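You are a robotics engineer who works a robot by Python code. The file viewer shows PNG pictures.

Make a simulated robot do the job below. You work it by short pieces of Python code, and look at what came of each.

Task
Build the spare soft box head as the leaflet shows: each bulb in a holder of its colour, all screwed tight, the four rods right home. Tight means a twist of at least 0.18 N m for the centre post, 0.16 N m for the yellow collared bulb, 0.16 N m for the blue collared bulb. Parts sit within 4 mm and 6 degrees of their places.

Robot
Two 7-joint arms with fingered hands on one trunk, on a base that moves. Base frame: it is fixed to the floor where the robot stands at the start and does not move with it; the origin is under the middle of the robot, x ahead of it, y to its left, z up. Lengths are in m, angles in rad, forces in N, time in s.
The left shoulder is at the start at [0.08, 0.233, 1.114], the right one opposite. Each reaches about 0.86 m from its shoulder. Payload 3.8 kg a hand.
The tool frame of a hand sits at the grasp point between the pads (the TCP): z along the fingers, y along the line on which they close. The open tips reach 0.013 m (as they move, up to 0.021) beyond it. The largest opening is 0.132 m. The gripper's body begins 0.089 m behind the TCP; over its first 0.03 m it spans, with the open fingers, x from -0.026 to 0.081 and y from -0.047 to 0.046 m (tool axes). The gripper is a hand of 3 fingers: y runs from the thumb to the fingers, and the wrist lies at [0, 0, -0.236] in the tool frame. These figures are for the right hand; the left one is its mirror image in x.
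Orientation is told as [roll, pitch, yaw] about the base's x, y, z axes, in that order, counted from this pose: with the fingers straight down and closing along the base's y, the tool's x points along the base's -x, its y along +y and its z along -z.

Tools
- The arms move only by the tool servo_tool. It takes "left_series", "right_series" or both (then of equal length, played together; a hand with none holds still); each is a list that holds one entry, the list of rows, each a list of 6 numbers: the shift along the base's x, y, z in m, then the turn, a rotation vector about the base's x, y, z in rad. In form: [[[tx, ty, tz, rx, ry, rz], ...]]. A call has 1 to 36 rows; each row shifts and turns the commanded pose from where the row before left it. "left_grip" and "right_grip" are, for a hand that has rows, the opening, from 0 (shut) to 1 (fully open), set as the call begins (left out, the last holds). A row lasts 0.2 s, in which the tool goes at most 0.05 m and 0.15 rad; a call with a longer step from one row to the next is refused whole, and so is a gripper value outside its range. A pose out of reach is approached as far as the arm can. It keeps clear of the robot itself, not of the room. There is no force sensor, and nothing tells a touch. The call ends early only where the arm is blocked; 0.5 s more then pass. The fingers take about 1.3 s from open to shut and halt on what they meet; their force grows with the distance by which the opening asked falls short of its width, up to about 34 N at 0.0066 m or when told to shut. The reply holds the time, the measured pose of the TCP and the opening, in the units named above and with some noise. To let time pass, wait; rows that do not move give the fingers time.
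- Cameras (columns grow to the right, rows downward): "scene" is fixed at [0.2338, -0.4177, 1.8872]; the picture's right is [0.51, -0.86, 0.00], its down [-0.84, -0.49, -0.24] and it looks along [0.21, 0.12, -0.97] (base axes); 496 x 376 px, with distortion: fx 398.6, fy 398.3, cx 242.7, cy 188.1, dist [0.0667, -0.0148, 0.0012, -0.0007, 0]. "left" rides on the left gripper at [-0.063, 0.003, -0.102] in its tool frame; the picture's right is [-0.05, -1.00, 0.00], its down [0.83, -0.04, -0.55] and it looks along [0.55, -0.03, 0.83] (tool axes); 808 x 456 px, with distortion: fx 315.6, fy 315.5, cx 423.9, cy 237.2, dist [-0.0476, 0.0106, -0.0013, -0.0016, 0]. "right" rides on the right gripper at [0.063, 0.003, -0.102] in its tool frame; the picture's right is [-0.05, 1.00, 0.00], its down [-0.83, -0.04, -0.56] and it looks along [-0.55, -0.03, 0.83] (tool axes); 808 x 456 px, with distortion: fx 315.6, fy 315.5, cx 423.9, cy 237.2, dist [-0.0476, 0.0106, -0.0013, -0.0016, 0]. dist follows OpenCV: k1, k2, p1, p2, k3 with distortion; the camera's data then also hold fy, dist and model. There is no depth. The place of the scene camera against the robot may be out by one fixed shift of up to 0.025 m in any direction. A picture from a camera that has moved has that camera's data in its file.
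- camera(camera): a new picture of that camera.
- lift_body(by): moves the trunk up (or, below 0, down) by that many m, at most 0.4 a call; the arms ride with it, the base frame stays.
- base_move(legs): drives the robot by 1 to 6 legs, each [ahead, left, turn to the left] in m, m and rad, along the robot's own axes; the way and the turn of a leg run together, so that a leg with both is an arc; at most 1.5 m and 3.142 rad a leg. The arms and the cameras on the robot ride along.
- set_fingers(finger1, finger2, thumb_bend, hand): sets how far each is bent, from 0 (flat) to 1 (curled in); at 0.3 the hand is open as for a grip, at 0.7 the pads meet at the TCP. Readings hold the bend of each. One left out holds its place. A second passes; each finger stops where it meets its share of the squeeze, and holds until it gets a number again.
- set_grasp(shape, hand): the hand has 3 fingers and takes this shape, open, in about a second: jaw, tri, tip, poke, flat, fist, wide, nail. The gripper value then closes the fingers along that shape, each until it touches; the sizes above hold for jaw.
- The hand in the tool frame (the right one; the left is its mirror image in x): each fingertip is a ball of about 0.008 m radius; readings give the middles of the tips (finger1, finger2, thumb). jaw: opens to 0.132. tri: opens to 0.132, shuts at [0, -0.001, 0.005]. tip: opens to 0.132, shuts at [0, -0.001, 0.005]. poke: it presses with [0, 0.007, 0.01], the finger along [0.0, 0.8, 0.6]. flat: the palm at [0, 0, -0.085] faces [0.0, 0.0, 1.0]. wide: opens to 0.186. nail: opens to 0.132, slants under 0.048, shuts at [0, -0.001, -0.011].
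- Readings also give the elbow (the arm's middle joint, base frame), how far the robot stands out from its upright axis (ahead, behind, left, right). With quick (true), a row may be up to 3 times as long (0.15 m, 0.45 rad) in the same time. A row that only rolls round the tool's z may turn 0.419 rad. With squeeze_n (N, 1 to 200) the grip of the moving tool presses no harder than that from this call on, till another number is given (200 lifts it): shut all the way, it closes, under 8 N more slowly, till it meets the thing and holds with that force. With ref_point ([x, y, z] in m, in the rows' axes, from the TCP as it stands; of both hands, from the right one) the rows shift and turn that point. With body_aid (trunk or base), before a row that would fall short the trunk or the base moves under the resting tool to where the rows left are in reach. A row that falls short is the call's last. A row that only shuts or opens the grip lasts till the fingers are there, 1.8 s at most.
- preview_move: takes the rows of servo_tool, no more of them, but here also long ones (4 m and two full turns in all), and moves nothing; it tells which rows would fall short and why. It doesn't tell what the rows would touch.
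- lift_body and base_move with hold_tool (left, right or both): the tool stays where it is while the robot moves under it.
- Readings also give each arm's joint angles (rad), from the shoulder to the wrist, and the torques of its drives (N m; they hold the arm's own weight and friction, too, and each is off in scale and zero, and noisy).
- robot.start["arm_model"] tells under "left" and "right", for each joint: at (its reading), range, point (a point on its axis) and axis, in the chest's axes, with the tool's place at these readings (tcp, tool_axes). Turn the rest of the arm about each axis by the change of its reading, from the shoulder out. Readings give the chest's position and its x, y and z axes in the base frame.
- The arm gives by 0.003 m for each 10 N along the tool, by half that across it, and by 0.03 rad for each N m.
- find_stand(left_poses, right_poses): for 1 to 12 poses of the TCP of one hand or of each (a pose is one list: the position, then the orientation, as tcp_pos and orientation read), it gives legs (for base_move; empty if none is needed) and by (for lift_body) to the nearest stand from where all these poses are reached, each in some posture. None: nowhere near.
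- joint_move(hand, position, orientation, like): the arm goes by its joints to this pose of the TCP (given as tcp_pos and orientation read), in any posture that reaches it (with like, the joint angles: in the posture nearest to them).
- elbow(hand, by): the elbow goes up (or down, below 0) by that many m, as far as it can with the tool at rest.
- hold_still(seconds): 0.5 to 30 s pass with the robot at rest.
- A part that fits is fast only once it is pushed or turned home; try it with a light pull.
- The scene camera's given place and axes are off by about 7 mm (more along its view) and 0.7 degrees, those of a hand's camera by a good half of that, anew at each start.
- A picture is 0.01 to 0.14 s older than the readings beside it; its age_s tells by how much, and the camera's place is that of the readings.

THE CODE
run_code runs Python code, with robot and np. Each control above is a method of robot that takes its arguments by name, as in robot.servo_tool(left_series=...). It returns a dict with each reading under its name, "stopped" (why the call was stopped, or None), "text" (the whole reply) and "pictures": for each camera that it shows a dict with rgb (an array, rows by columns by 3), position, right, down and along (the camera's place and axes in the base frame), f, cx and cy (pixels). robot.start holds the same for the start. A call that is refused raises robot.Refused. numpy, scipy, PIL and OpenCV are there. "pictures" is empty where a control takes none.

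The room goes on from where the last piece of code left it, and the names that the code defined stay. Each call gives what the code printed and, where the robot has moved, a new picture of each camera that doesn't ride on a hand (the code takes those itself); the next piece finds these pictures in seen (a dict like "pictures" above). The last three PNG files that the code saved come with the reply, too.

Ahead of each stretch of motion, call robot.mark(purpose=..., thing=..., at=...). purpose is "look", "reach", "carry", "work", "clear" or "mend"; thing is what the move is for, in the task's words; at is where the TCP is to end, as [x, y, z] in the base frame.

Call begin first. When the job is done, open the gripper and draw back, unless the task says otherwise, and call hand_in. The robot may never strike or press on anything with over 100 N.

Request:
begin()

```text
The code runs in /workdir/runs/start0.
time_s: 0.0
left_tcp_pos: [0.5071, -0.0394, 1.0798]
left_orientation: [0.0, 0.001, -0.001]
left_gripper_width: 0.132
left_shape: jaw
left_bend: [0.3, 0.3, 0.3]
left_fingertips: [[-0.0121, 0.0739, 0.0045], [0.0119, 0.0735, 0.0064], [0.0004, -0.0749, 0.0043]]
left_joint angles: [2.168, 0.476, -0.937, 1.204, -1.51, 2.002, -0.318]
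left_joint torques: [18.28, 4.38, 5.04, -0.02, -0.16, 0.03, -0.05]
left_elbow: [0.3948, 0.2093, 1.19]
right_tcp_pos: [0.2765, -0.3425, 1.1713]
right_orientation: [0.0, 0.001, 0.0]
right_gripper_width: 0.1322
right_shape: jaw
right_bend: [0.3, 0.3, 0.3]
right_fingertips: [[0.0121, 0.0739, 0.0054], [-0.0119, 0.0734, 0.0058], [-0.0001, -0.0742, 0.0043]]
right_joint angles: [1.045, 2.121, 0.175, 1.995, -0.707, 2.002, 2.377]
right_joint torques: [3.47, 7.52, 4.52, -2.61, 0.04, 0.02, 0.02]
right_elbow: [0.0799, -0.5157, 1.2599]
trunk travel left (down, up): [-0.4, 0.082]
robot x, y, heading: [-0.0035, 0.0005, 0.001]
stands out: [0.593, 0.28, 0.3, 0.595]
chest position: [0.0339, 0.0008, 1.1002]
chest axes: [[0.9148, 0.0, -0.4039], [0.0, 1.0, 0.0], [0.4039, 0.0, 0.9148]]
at 0 s; pictures: scene
```

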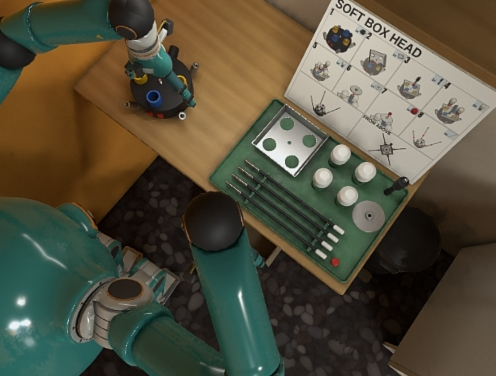

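```python
from PIL import Image
import cv2, json
print(robot.start.keys())
print(robot.start['arm_model'])
def save(p,name,scale=1):
    im=Image.fromarray(p['rgb'])
    if scale!=1: im=im.resize((int(im.width*scale),int(im.height*scale)),Image.LANCZOS)
    im.save(name)
P={}
for c in ['scene','left','right']:
    r=robot.camera(camera=c)
    P[c]=r['pictures'][c]
    print(c,{k:v for k,v in P[c].items() if k!='rgb'})
save(P['scene'],'scene.png',3)
save(P['left'],'left.png',2)
save(P['right'],'right.png',2)
```

```text
dict_keys(['stopped', 'text', 'time_s', 'left_tcp_pos', 'left_orientation', 'left_gripper_width', 'left_shape', 'left_bend', 'left_fingertips', 'left_joint angles', 'left_joint torques', 'left_elbow', 'right_tcp_pos', 'right_orientation', 'right_gripper_width', 'right_shape', 'right_bend', 'right_fingertips', 'right_joint angles', 'right_joint torques', 'right_elbow', 'trunk travel left (down, up)', 'robot x, y, heading', 'stands out', 'chest position', 'chest axes', 'pictures', 'arm_model'])
{'left': {'at': [2.16787, 0.47717, -0.93707, 1.20445, -1.50901, 2.00207, -0.31748], 'range': [[-1.15192, 2.96706], [-0.40143, 2.56563], [-2.56563, 2.56563], [0.03491, 2.51327], [-2.86234, 2.86234], [-2.00713, 2.00713], [-3.00197, 3.00197]], 'point': [[0.02, 0.1739, 0.0], [0.0369, 0.2335, 0.0304], [0.1156, 0.234, 0.0866], [0.2929, 0.2077, 0.2269], [0.3263, 0.1354, 0.287], [0.3446, -0.0392, 0.3876], [0.3669, -0.0392, 0.3373]], 'axis': [[0.0, -0.9553, -0.2955], [-0.5622, -0.2444, 0.7901], [-0.814, -0.0049, -0.5808], [0.5394, -0.3772, -0.7528], [-0.0905, 0.8629, -0.4972], [0.8689, 0.3124, 0.3841], [-0.4043, 0.0002, 0.9146]], 'slides': [False, False, False, False, False, False, False], 'tcp': [0.4402, -0.0392, 0.1714], 'tool_axes': [[-0.9146, -0.0003, -0.4043], [-0.0002,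 1.0, -0.0002], [0.4043, -0.0002, -0.9146]]}, 'right': {'at': [1.04458, 2.12092, 0.17523, 1.99509, -0.70703, 2.00242, 2.37731], 'range': [[-1.15192, 2.96706], [-0.40143, 2.56563], [-2.56563, 2.56563], [0.03491, 2.51327], [-2.86234, 2.86234], [-2.00713, 2.00713], [-3.00197, 3.00197]], 'point': [[0.02, -0.1739, 0.0], [0.0376, -0.2399, 0.0097], [0.0169, -0.3259, 0.0489], [-0.0211, -0.5171, 0.1664], [0.016, -0.4747, 0.2487], [0.0982, -0.342, 0.3775], [0.1204, -0.342, 0.3272]], 'axis': [[0.0, -0.9553, 0.2955], [-0.5022, -0.2555, -0.8261], [-0.2141, -0.8889, 0.4051], [-0.9125, 0.33, 0.2417], [0.4058, 0.6557, 0.6367], [-0.6603, 0.692, -0.2919], [0.4043, 0.0, -0.9146]], 'slides': [False, False, False, False, False, False, False], 'tcp': [0.1937, -0.342, 0.1614], 'tool_axes': [[-0.9146, 0.0, -0.4043], [0.0, 1.0, 0.0], [0.4043, 0.0, -0.9146]]}}
scene {'position': array([ 0.2338, -0.4177,  1.8872]), 'right': array([ 0.509 , -0.8608,  0.    ]), 'down': array([-0.8351, -0.4938, -0.2424]), 'along': array([ 0.2086,  0.1234, -0.9702]), 'f': 398.6, 'cx': 242.7, 'cy': 188.1, 'fy': 398.3, 'dist': array([ 0.0667, -0.0148,  0.0012, -0.0007,  0.    ]), 'model': 'radial', 'age_s': 0.091}
left {'position': array([ 0.5693, -0.0359,  1.1819]), 'right': array([ 0.052 , -0.9986, -0.0013]), 'down': array([-0.8312, -0.044 ,  0.5543]), 'along': array([-0.5536, -0.0277, -0.8323]), 'f': 315.6, 'cx': 423.9, 'cy': 237.2, 'fy': 315.5, 'dist': array([-0.0476,  0.0106, -0.0013, -0.0016,  0.    ]), 'model': 'radial', 'age_s': 0.119}
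right {'position': array([ 0.2136, -0.3396,  1.2731]), 'right': array([5.180e-02, 9.987e-01, 6.000e-04]), 'down': array([ 0.8311, -0.0434,  0.5545]), 'along': array([ 0.5538, -0.0283, -0.8322]), 'f': 315.6, 'cx': 423.9, 'cy': 237.2, 'fy': 315.5, 'dist': array([-0.0476,  0.0106, -0.0013, -0.0016,  0.    ]), 'model': 'radial', 'age_s': 0.118}
at 0 s; pictures: scene.png, left.png, right.png
```

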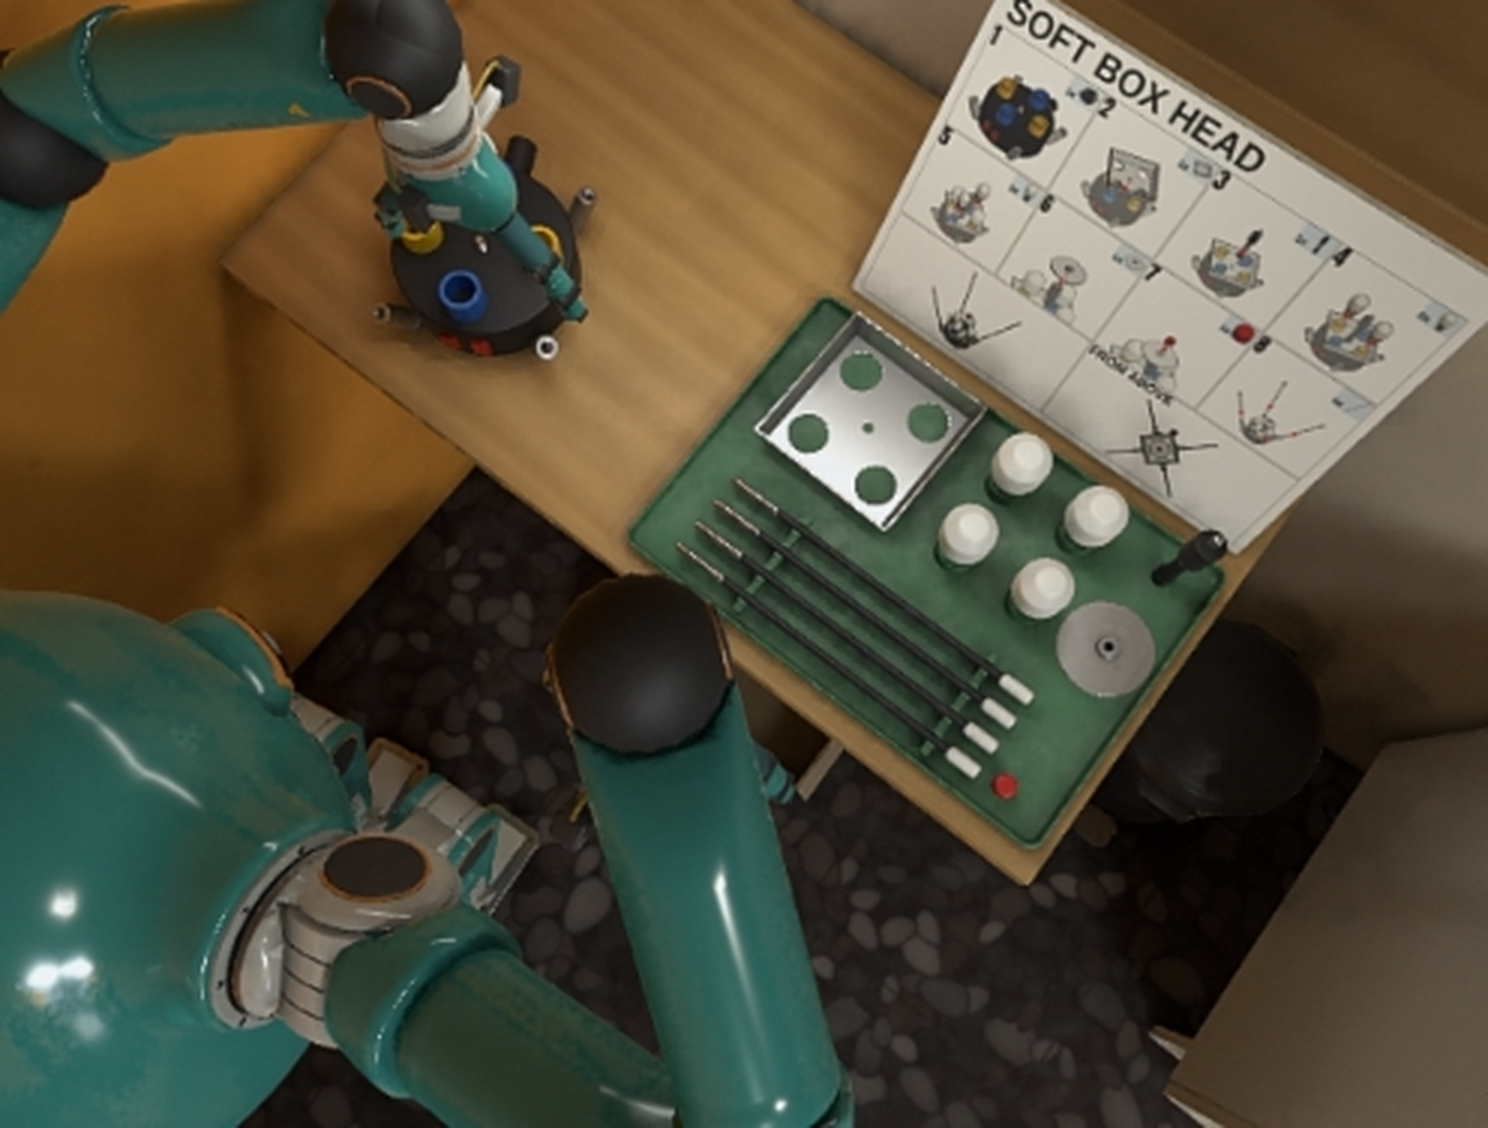

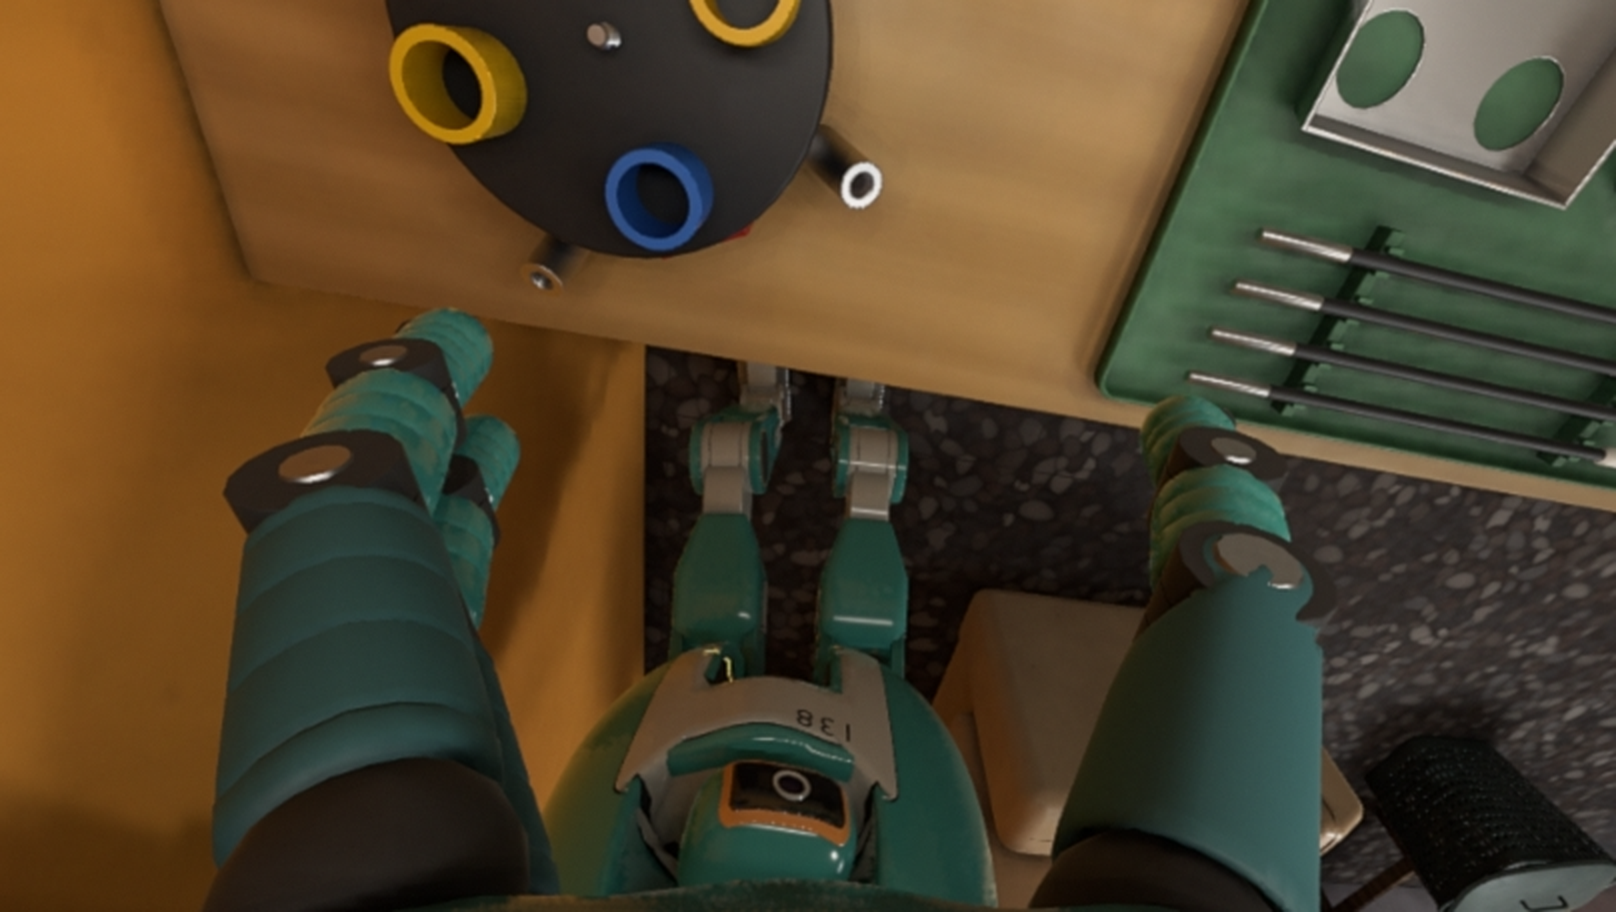

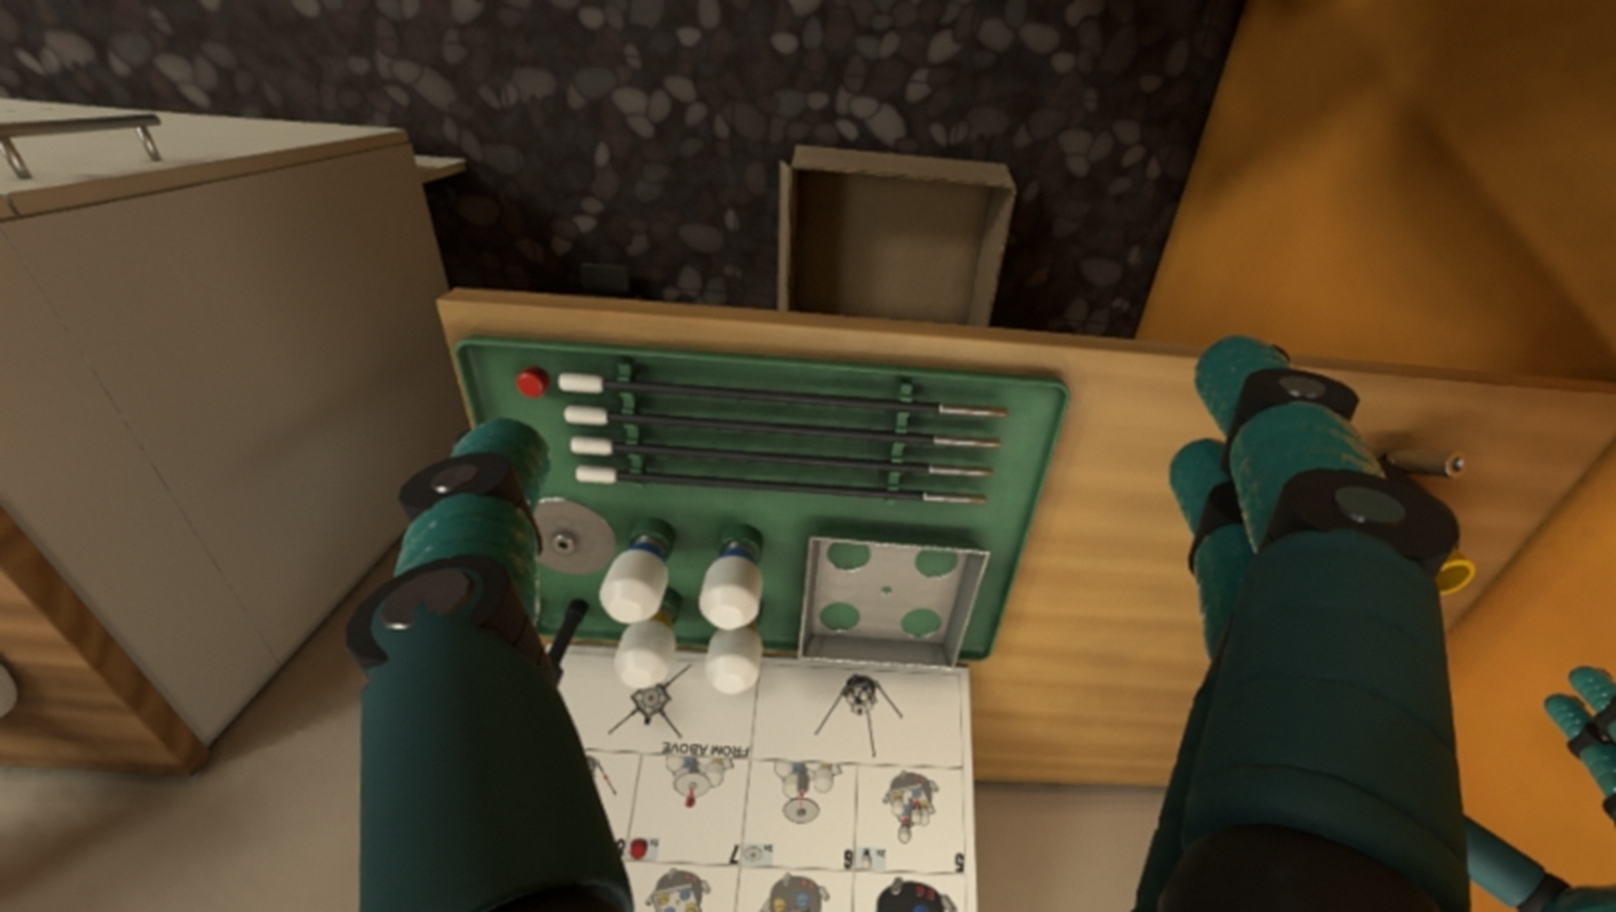

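```python
from scipy.spatial.transform import Rotation as Rot
def grab(c,n=1):
    ps=[robot.camera(camera=c)['pictures'][c] for i in range(n)]
    p=dict(ps[-1]); 
    if n>1:
        p['rgb']=np.clip(np.mean([q['rgb'].astype(float) for q in ps],0),0,255).round().astype(np.uint8)
        for k in ['position','right','down','along']: p[k]=np.mean([q[k] for q in ps],0)
    return p
def Kd(p): return np.array([[p['f'],0,p['cx']],[0,p['fy'],p['cy']],[0,0,1.]]),np.array(p['dist'],float)
def Rc(p):
    R=np.array([p['right'],p['down'],p['along']],float).T
    u,s,vt=np.linalg.svd(R); return u@vt
def ray(p,uv):
    K,d=Kd(p)
    x=cv2.undistortPointsIter(np.array(uv,float).reshape(-1,1,2),K,d,None,None,(cv2.TERM_CRITERIA_COUNT|cv2.TERM_CRITERIA_EPS,50,1e-10)).reshape(-1,2)
    v=np.c_[x,np.ones(len(x))]@Rc(p).T
    v/=np.linalg.norm(v,axis=1)[:,None]
    return v[0] if np.ndim(uv)==1 else v
def proj(p,X):
    K,d=Kd(p); X=np.array(X,float)
    Y=(X.reshape(-1,3)-p['position'])@Rc(p)
    uv=cv2.projectPoints(Y,np.zeros(3),np.zeros(3),K,d)[0].reshape(-1,2)
    return uv[0] if X.ndim==1 else uv
def onz(p,uv,z):
    v=ray(p,uv); o=np.array(p['position'])
    t=(z-o[2])/v[...,2]
    return o+v*np.asarray(t)[...,None]
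def tri(obs):
    A=np.zeros((3,3));b=np.zeros(3)
    for p,uv in obs:
        v=ray(p,uv);M=np.eye(3)-np.outer(v,v);A+=M;b+=M@p['position']
    X=np.linalg.solve(A,b)
    return X,[np.round(proj(p,X)-uv,1) for p,uv in obs]
def crop(p,x0,y0,x1,y1,s,name,grid=None,pts=None,gain=1.0,gamma=1.0):
    a=p['rgb'] if isinstance(p,dict) else p
    x0=max(0,int(x0));y0=max(0,int(y0));x1=min(a.shape[1],int(x1));y1=min(a.shape[0],int(y1))
    a=a[y0:y1,x0:x1].astype(np.float32)
    a=np.clip(255*((a*gain/255)**gamma),0,255).astype(np.uint8)
    b=cv2.resize(a,None,fx=s,fy=s,interpolation=cv2.INTER_CUBIC)
    b=np.ascontiguousarray(b)
    if grid:
        for x in range((x0//grid+1)*grid,x1,grid):
            X=int((x-x0+.5)*s); cv2.line(b,(X,0),(X,8),(255,255,0),1); cv2.putText(b,str(x),(X-12,20),0,0.4,(255,255,0),1)
            for y in range((y0//grid+1)*grid,y1,grid):
                Y=int((y-y0+.5)*s); cv2.circle(b,(X,Y),1,(255,255,0),-1)
        for y in range((y0//grid+1)*grid,y1,grid):
            Y=int((y-y0+.5)*s); cv2.line(b,(0,Y),(8,Y),(255,255,0),1); cv2.putText(b,str(y),(10,Y+4),0,0.4,(255,255,0),1)
    if pts is not None:
        for q in np.array(pts).reshape(-1,2):
            if np.all(np.isfinite(q)) and np.all(np.abs(q)<5000):
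                cv2.circle(b,(int((q[0]-x0+.5)*s),int((q[1]-y0+.5)*s)),1,(255,0,255),-1)
    if name: Image.fromarray(b).save(name)
    return b
S0=grab('scene',12);L0=grab('left',6);R0=grab('right',6)
src=np.float32([[1003,-25],[1530,290],[1236,552],[853,289]])/3-1/3
dst=np.float32([[0,0],[1500,0],[1500,1100],[0,1100]])
H=cv2.getPerspectiveTransform(src,dst)
w=cv2.warpPerspective(S0['rgb'],H,(1500,1100),flags=cv2.INTER_LANCZOS4)
Image.fromarray(w).save('leaf.png')
b=crop(R0,260,300,510,456,6,None); Image.fromarray(b[::-1,::-1]).save('leaf2.png')
print(robot.camera(camera='scene')['time_s'])
```

```text
Traceback (most recent call last):
  File "code2", line 62, in <module>
    print(robot.camera(camera='scene')['time_s'])
          ~~~~~~~~~~~~~~~~~~~~~~~~~~~~^^^^^^^^^^
KeyError: 'time_s'
at 0 s; pictures: leaf.png, leaf2.png
```

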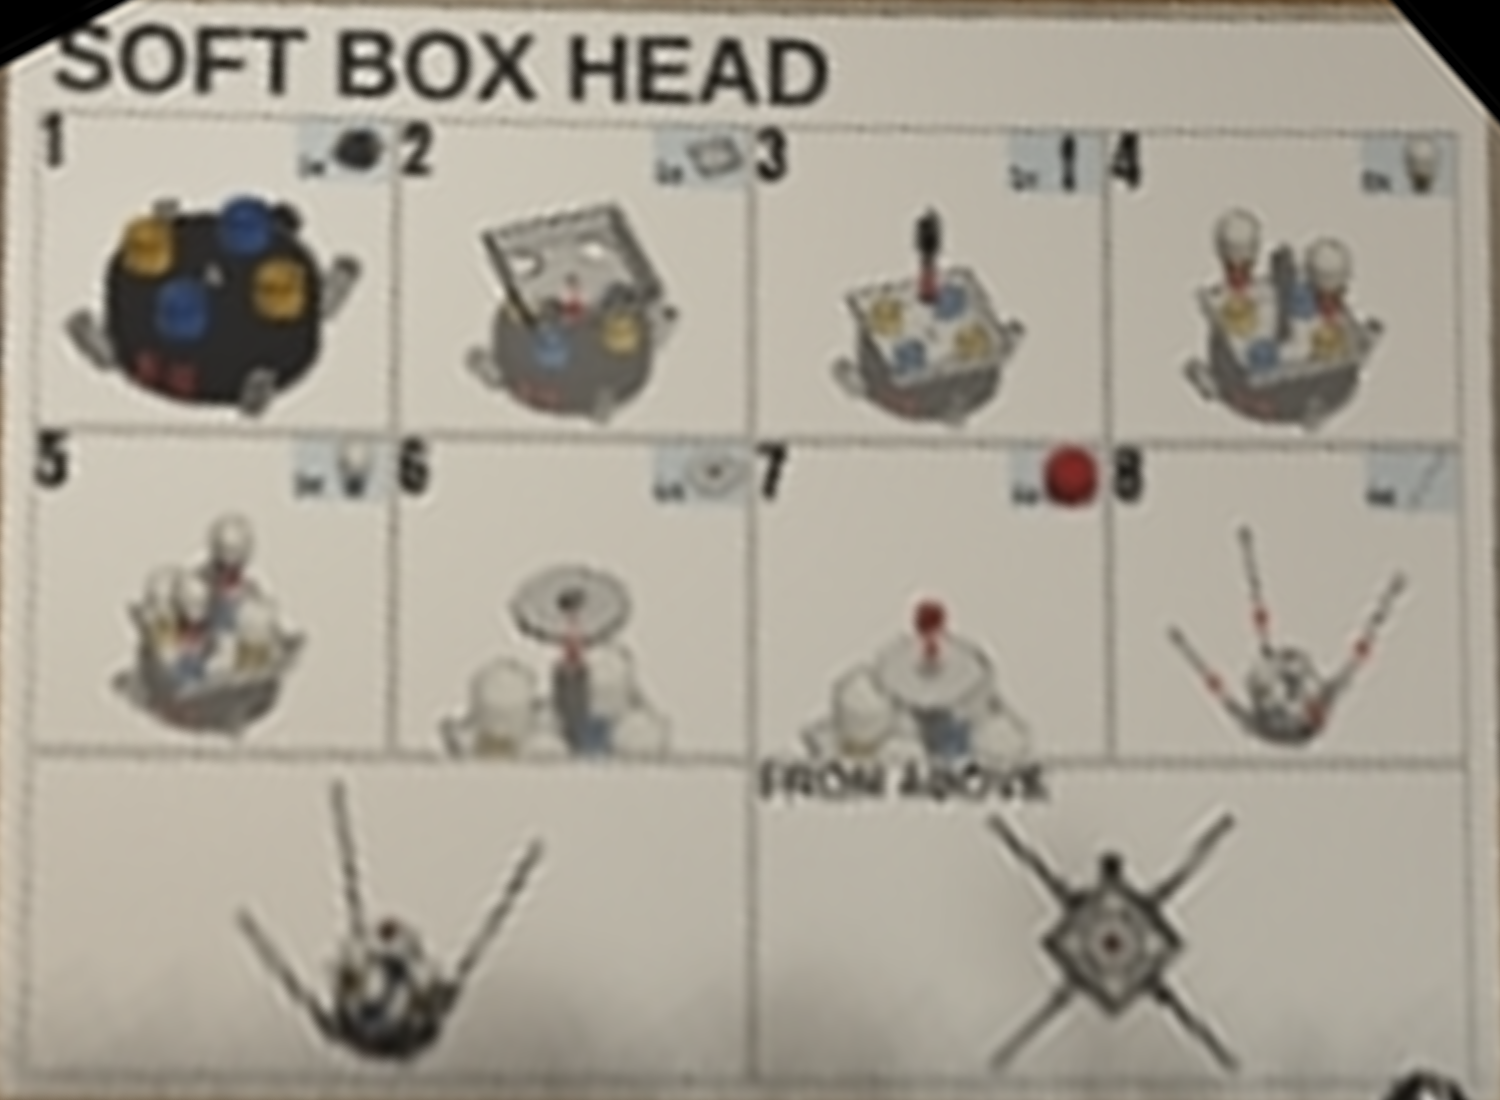

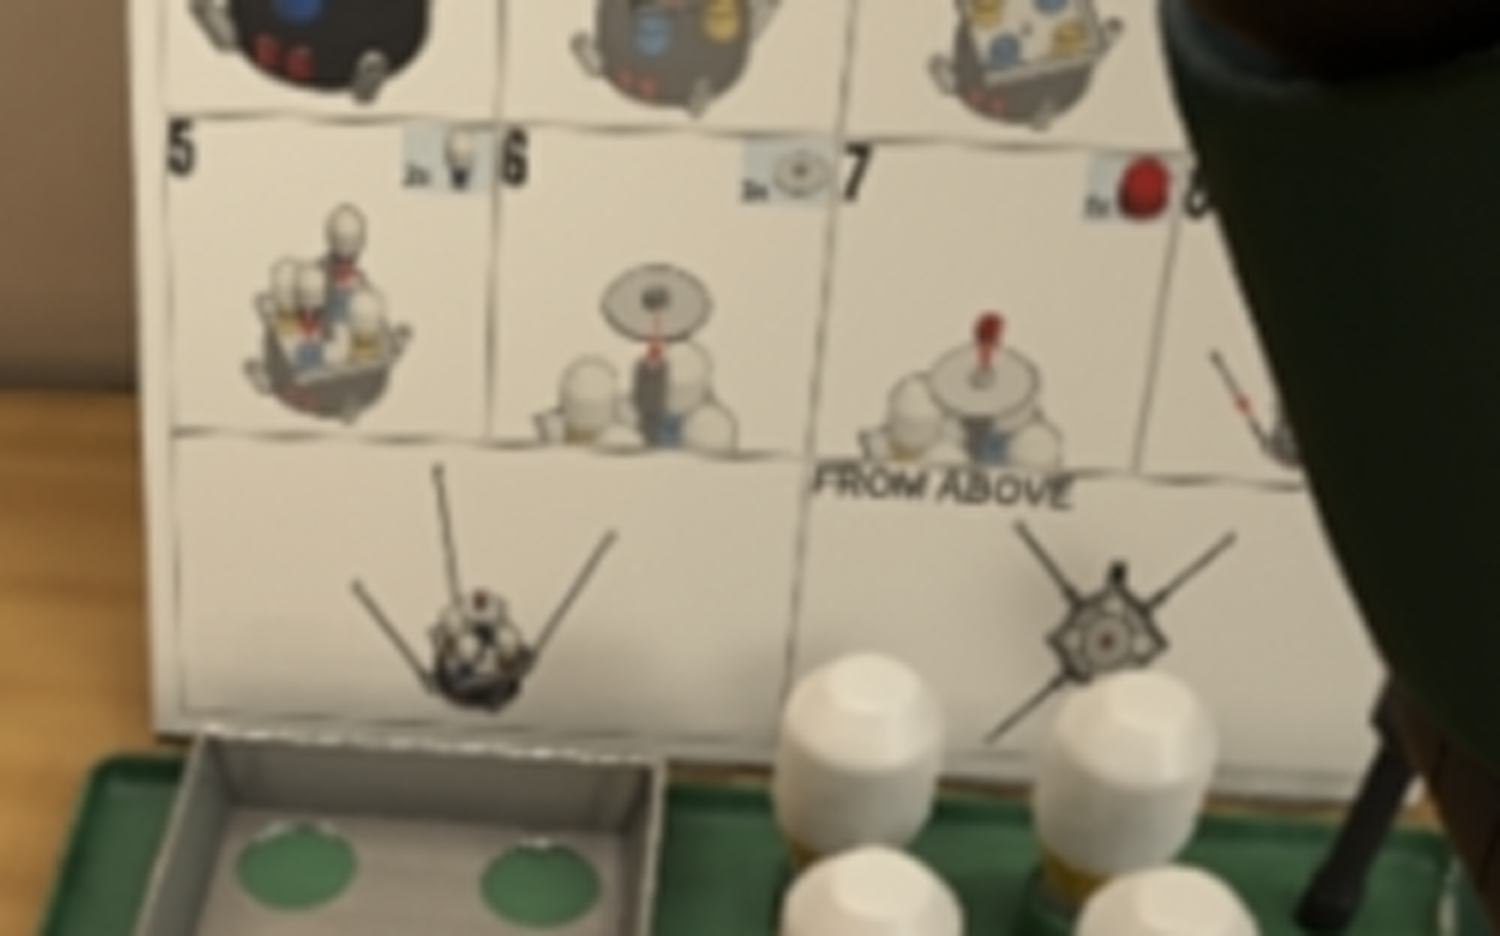

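```python
crop(S0,200,90,420,290,7,'a.png',grid=10)
crop(R0,220,150,550,360,5,'b.png',grid=10)
crop(L0,530,0,808,270,5,'c.png',grid=10)
```

```text
at 0 s; pictures: a.png, b.png, c.png
```

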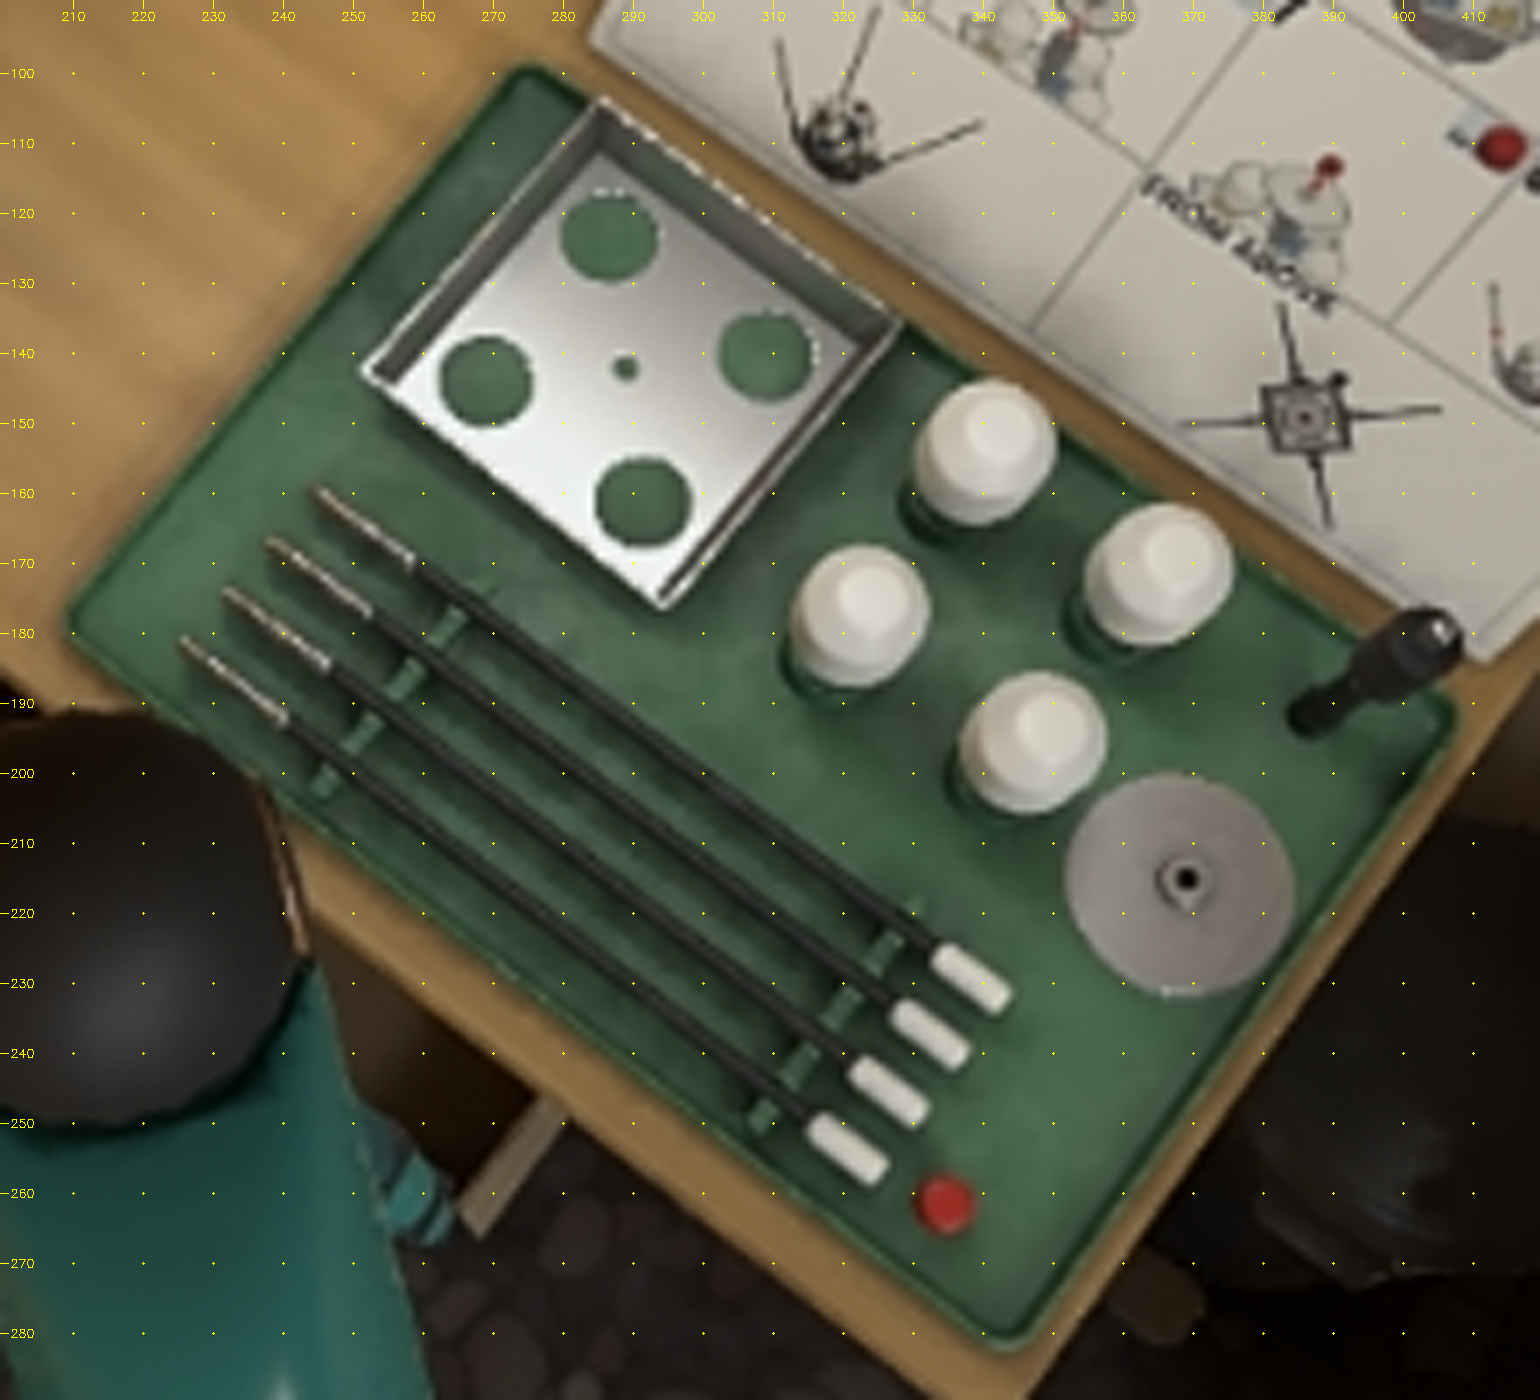

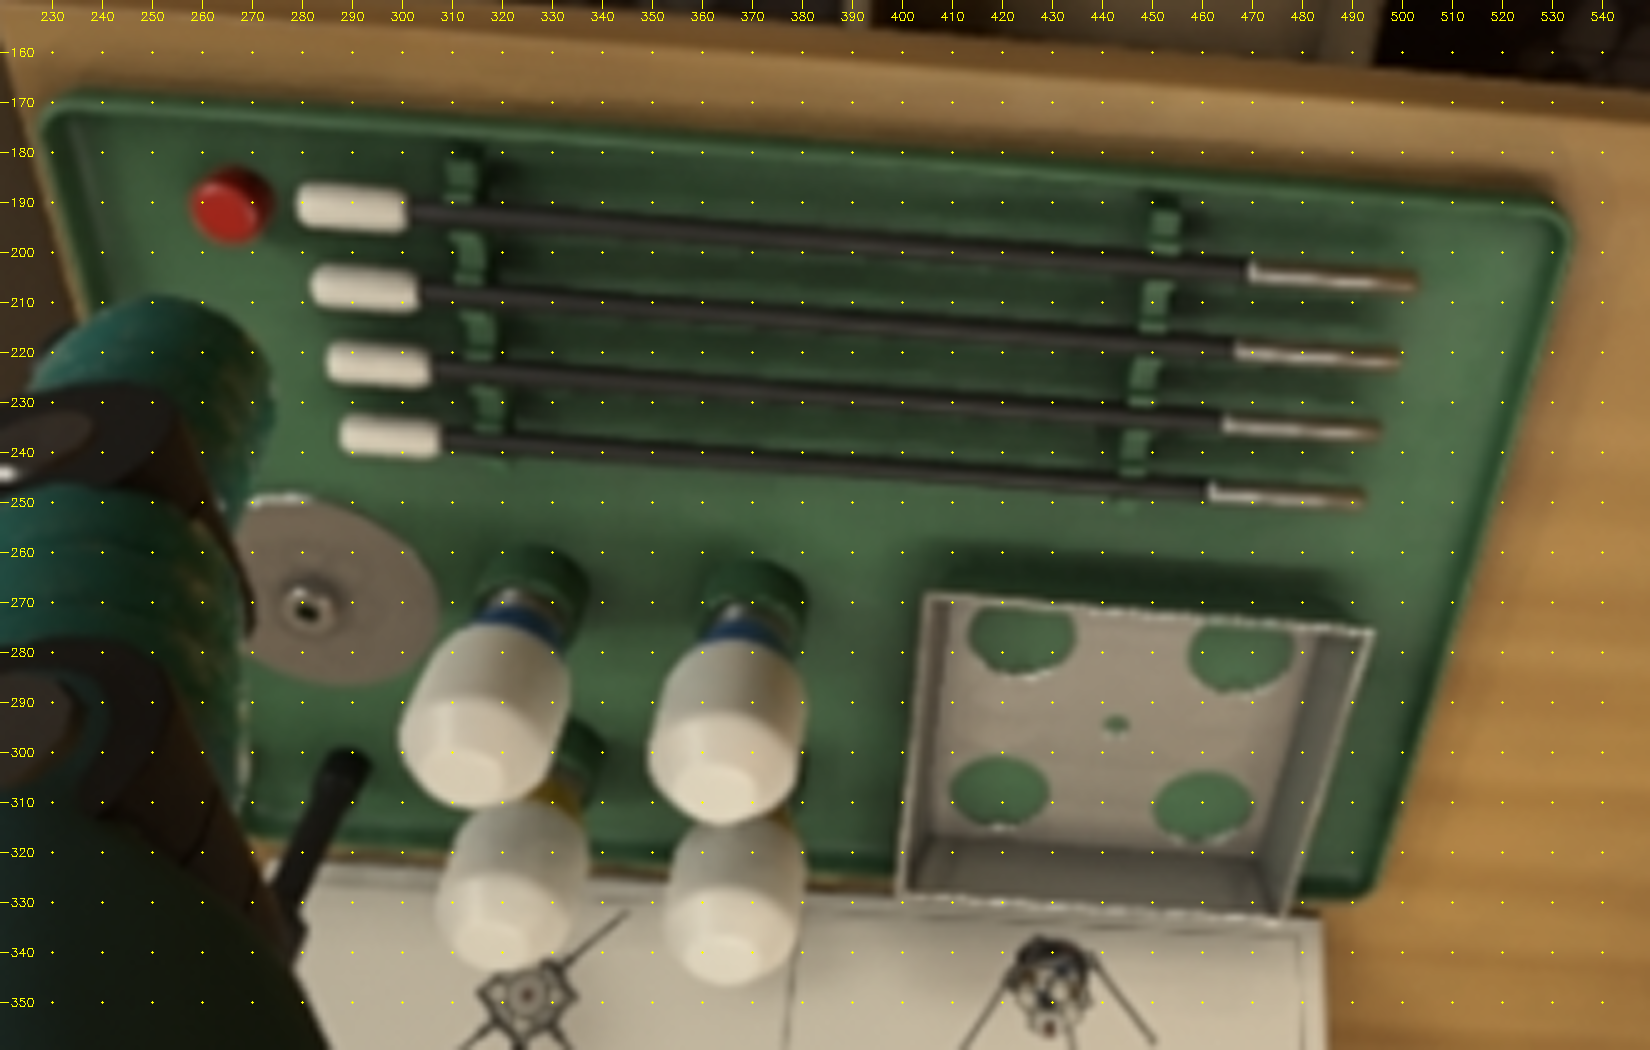

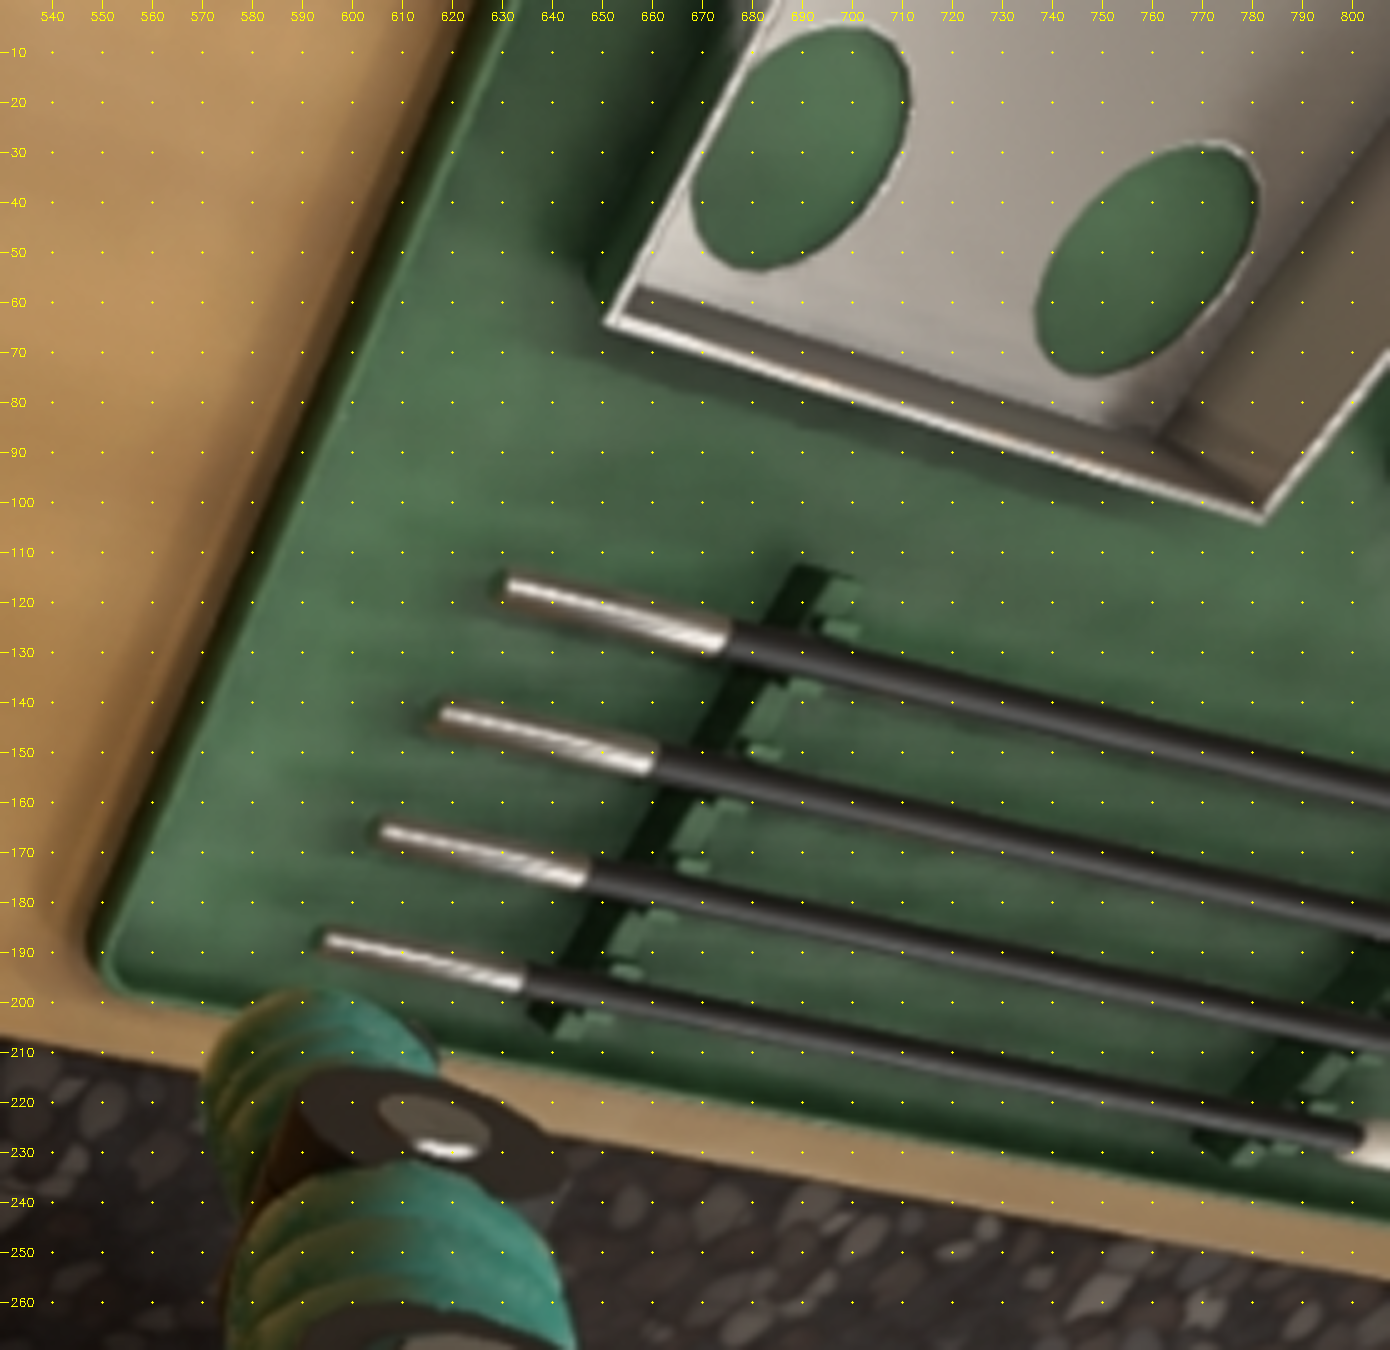

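```python
crop(S0,110,30,215,135,12,'a.png',grid=10,gamma=0.7)
crop(L0,170,0,460,170,5,'b.png',grid=10,gamma=0.7)
crop(R0,660,180,808,330,7,'c.png',grid=10,gamma=0.7)
```

```text
at 0 s; pictures: a.png, b.png, c.png
```

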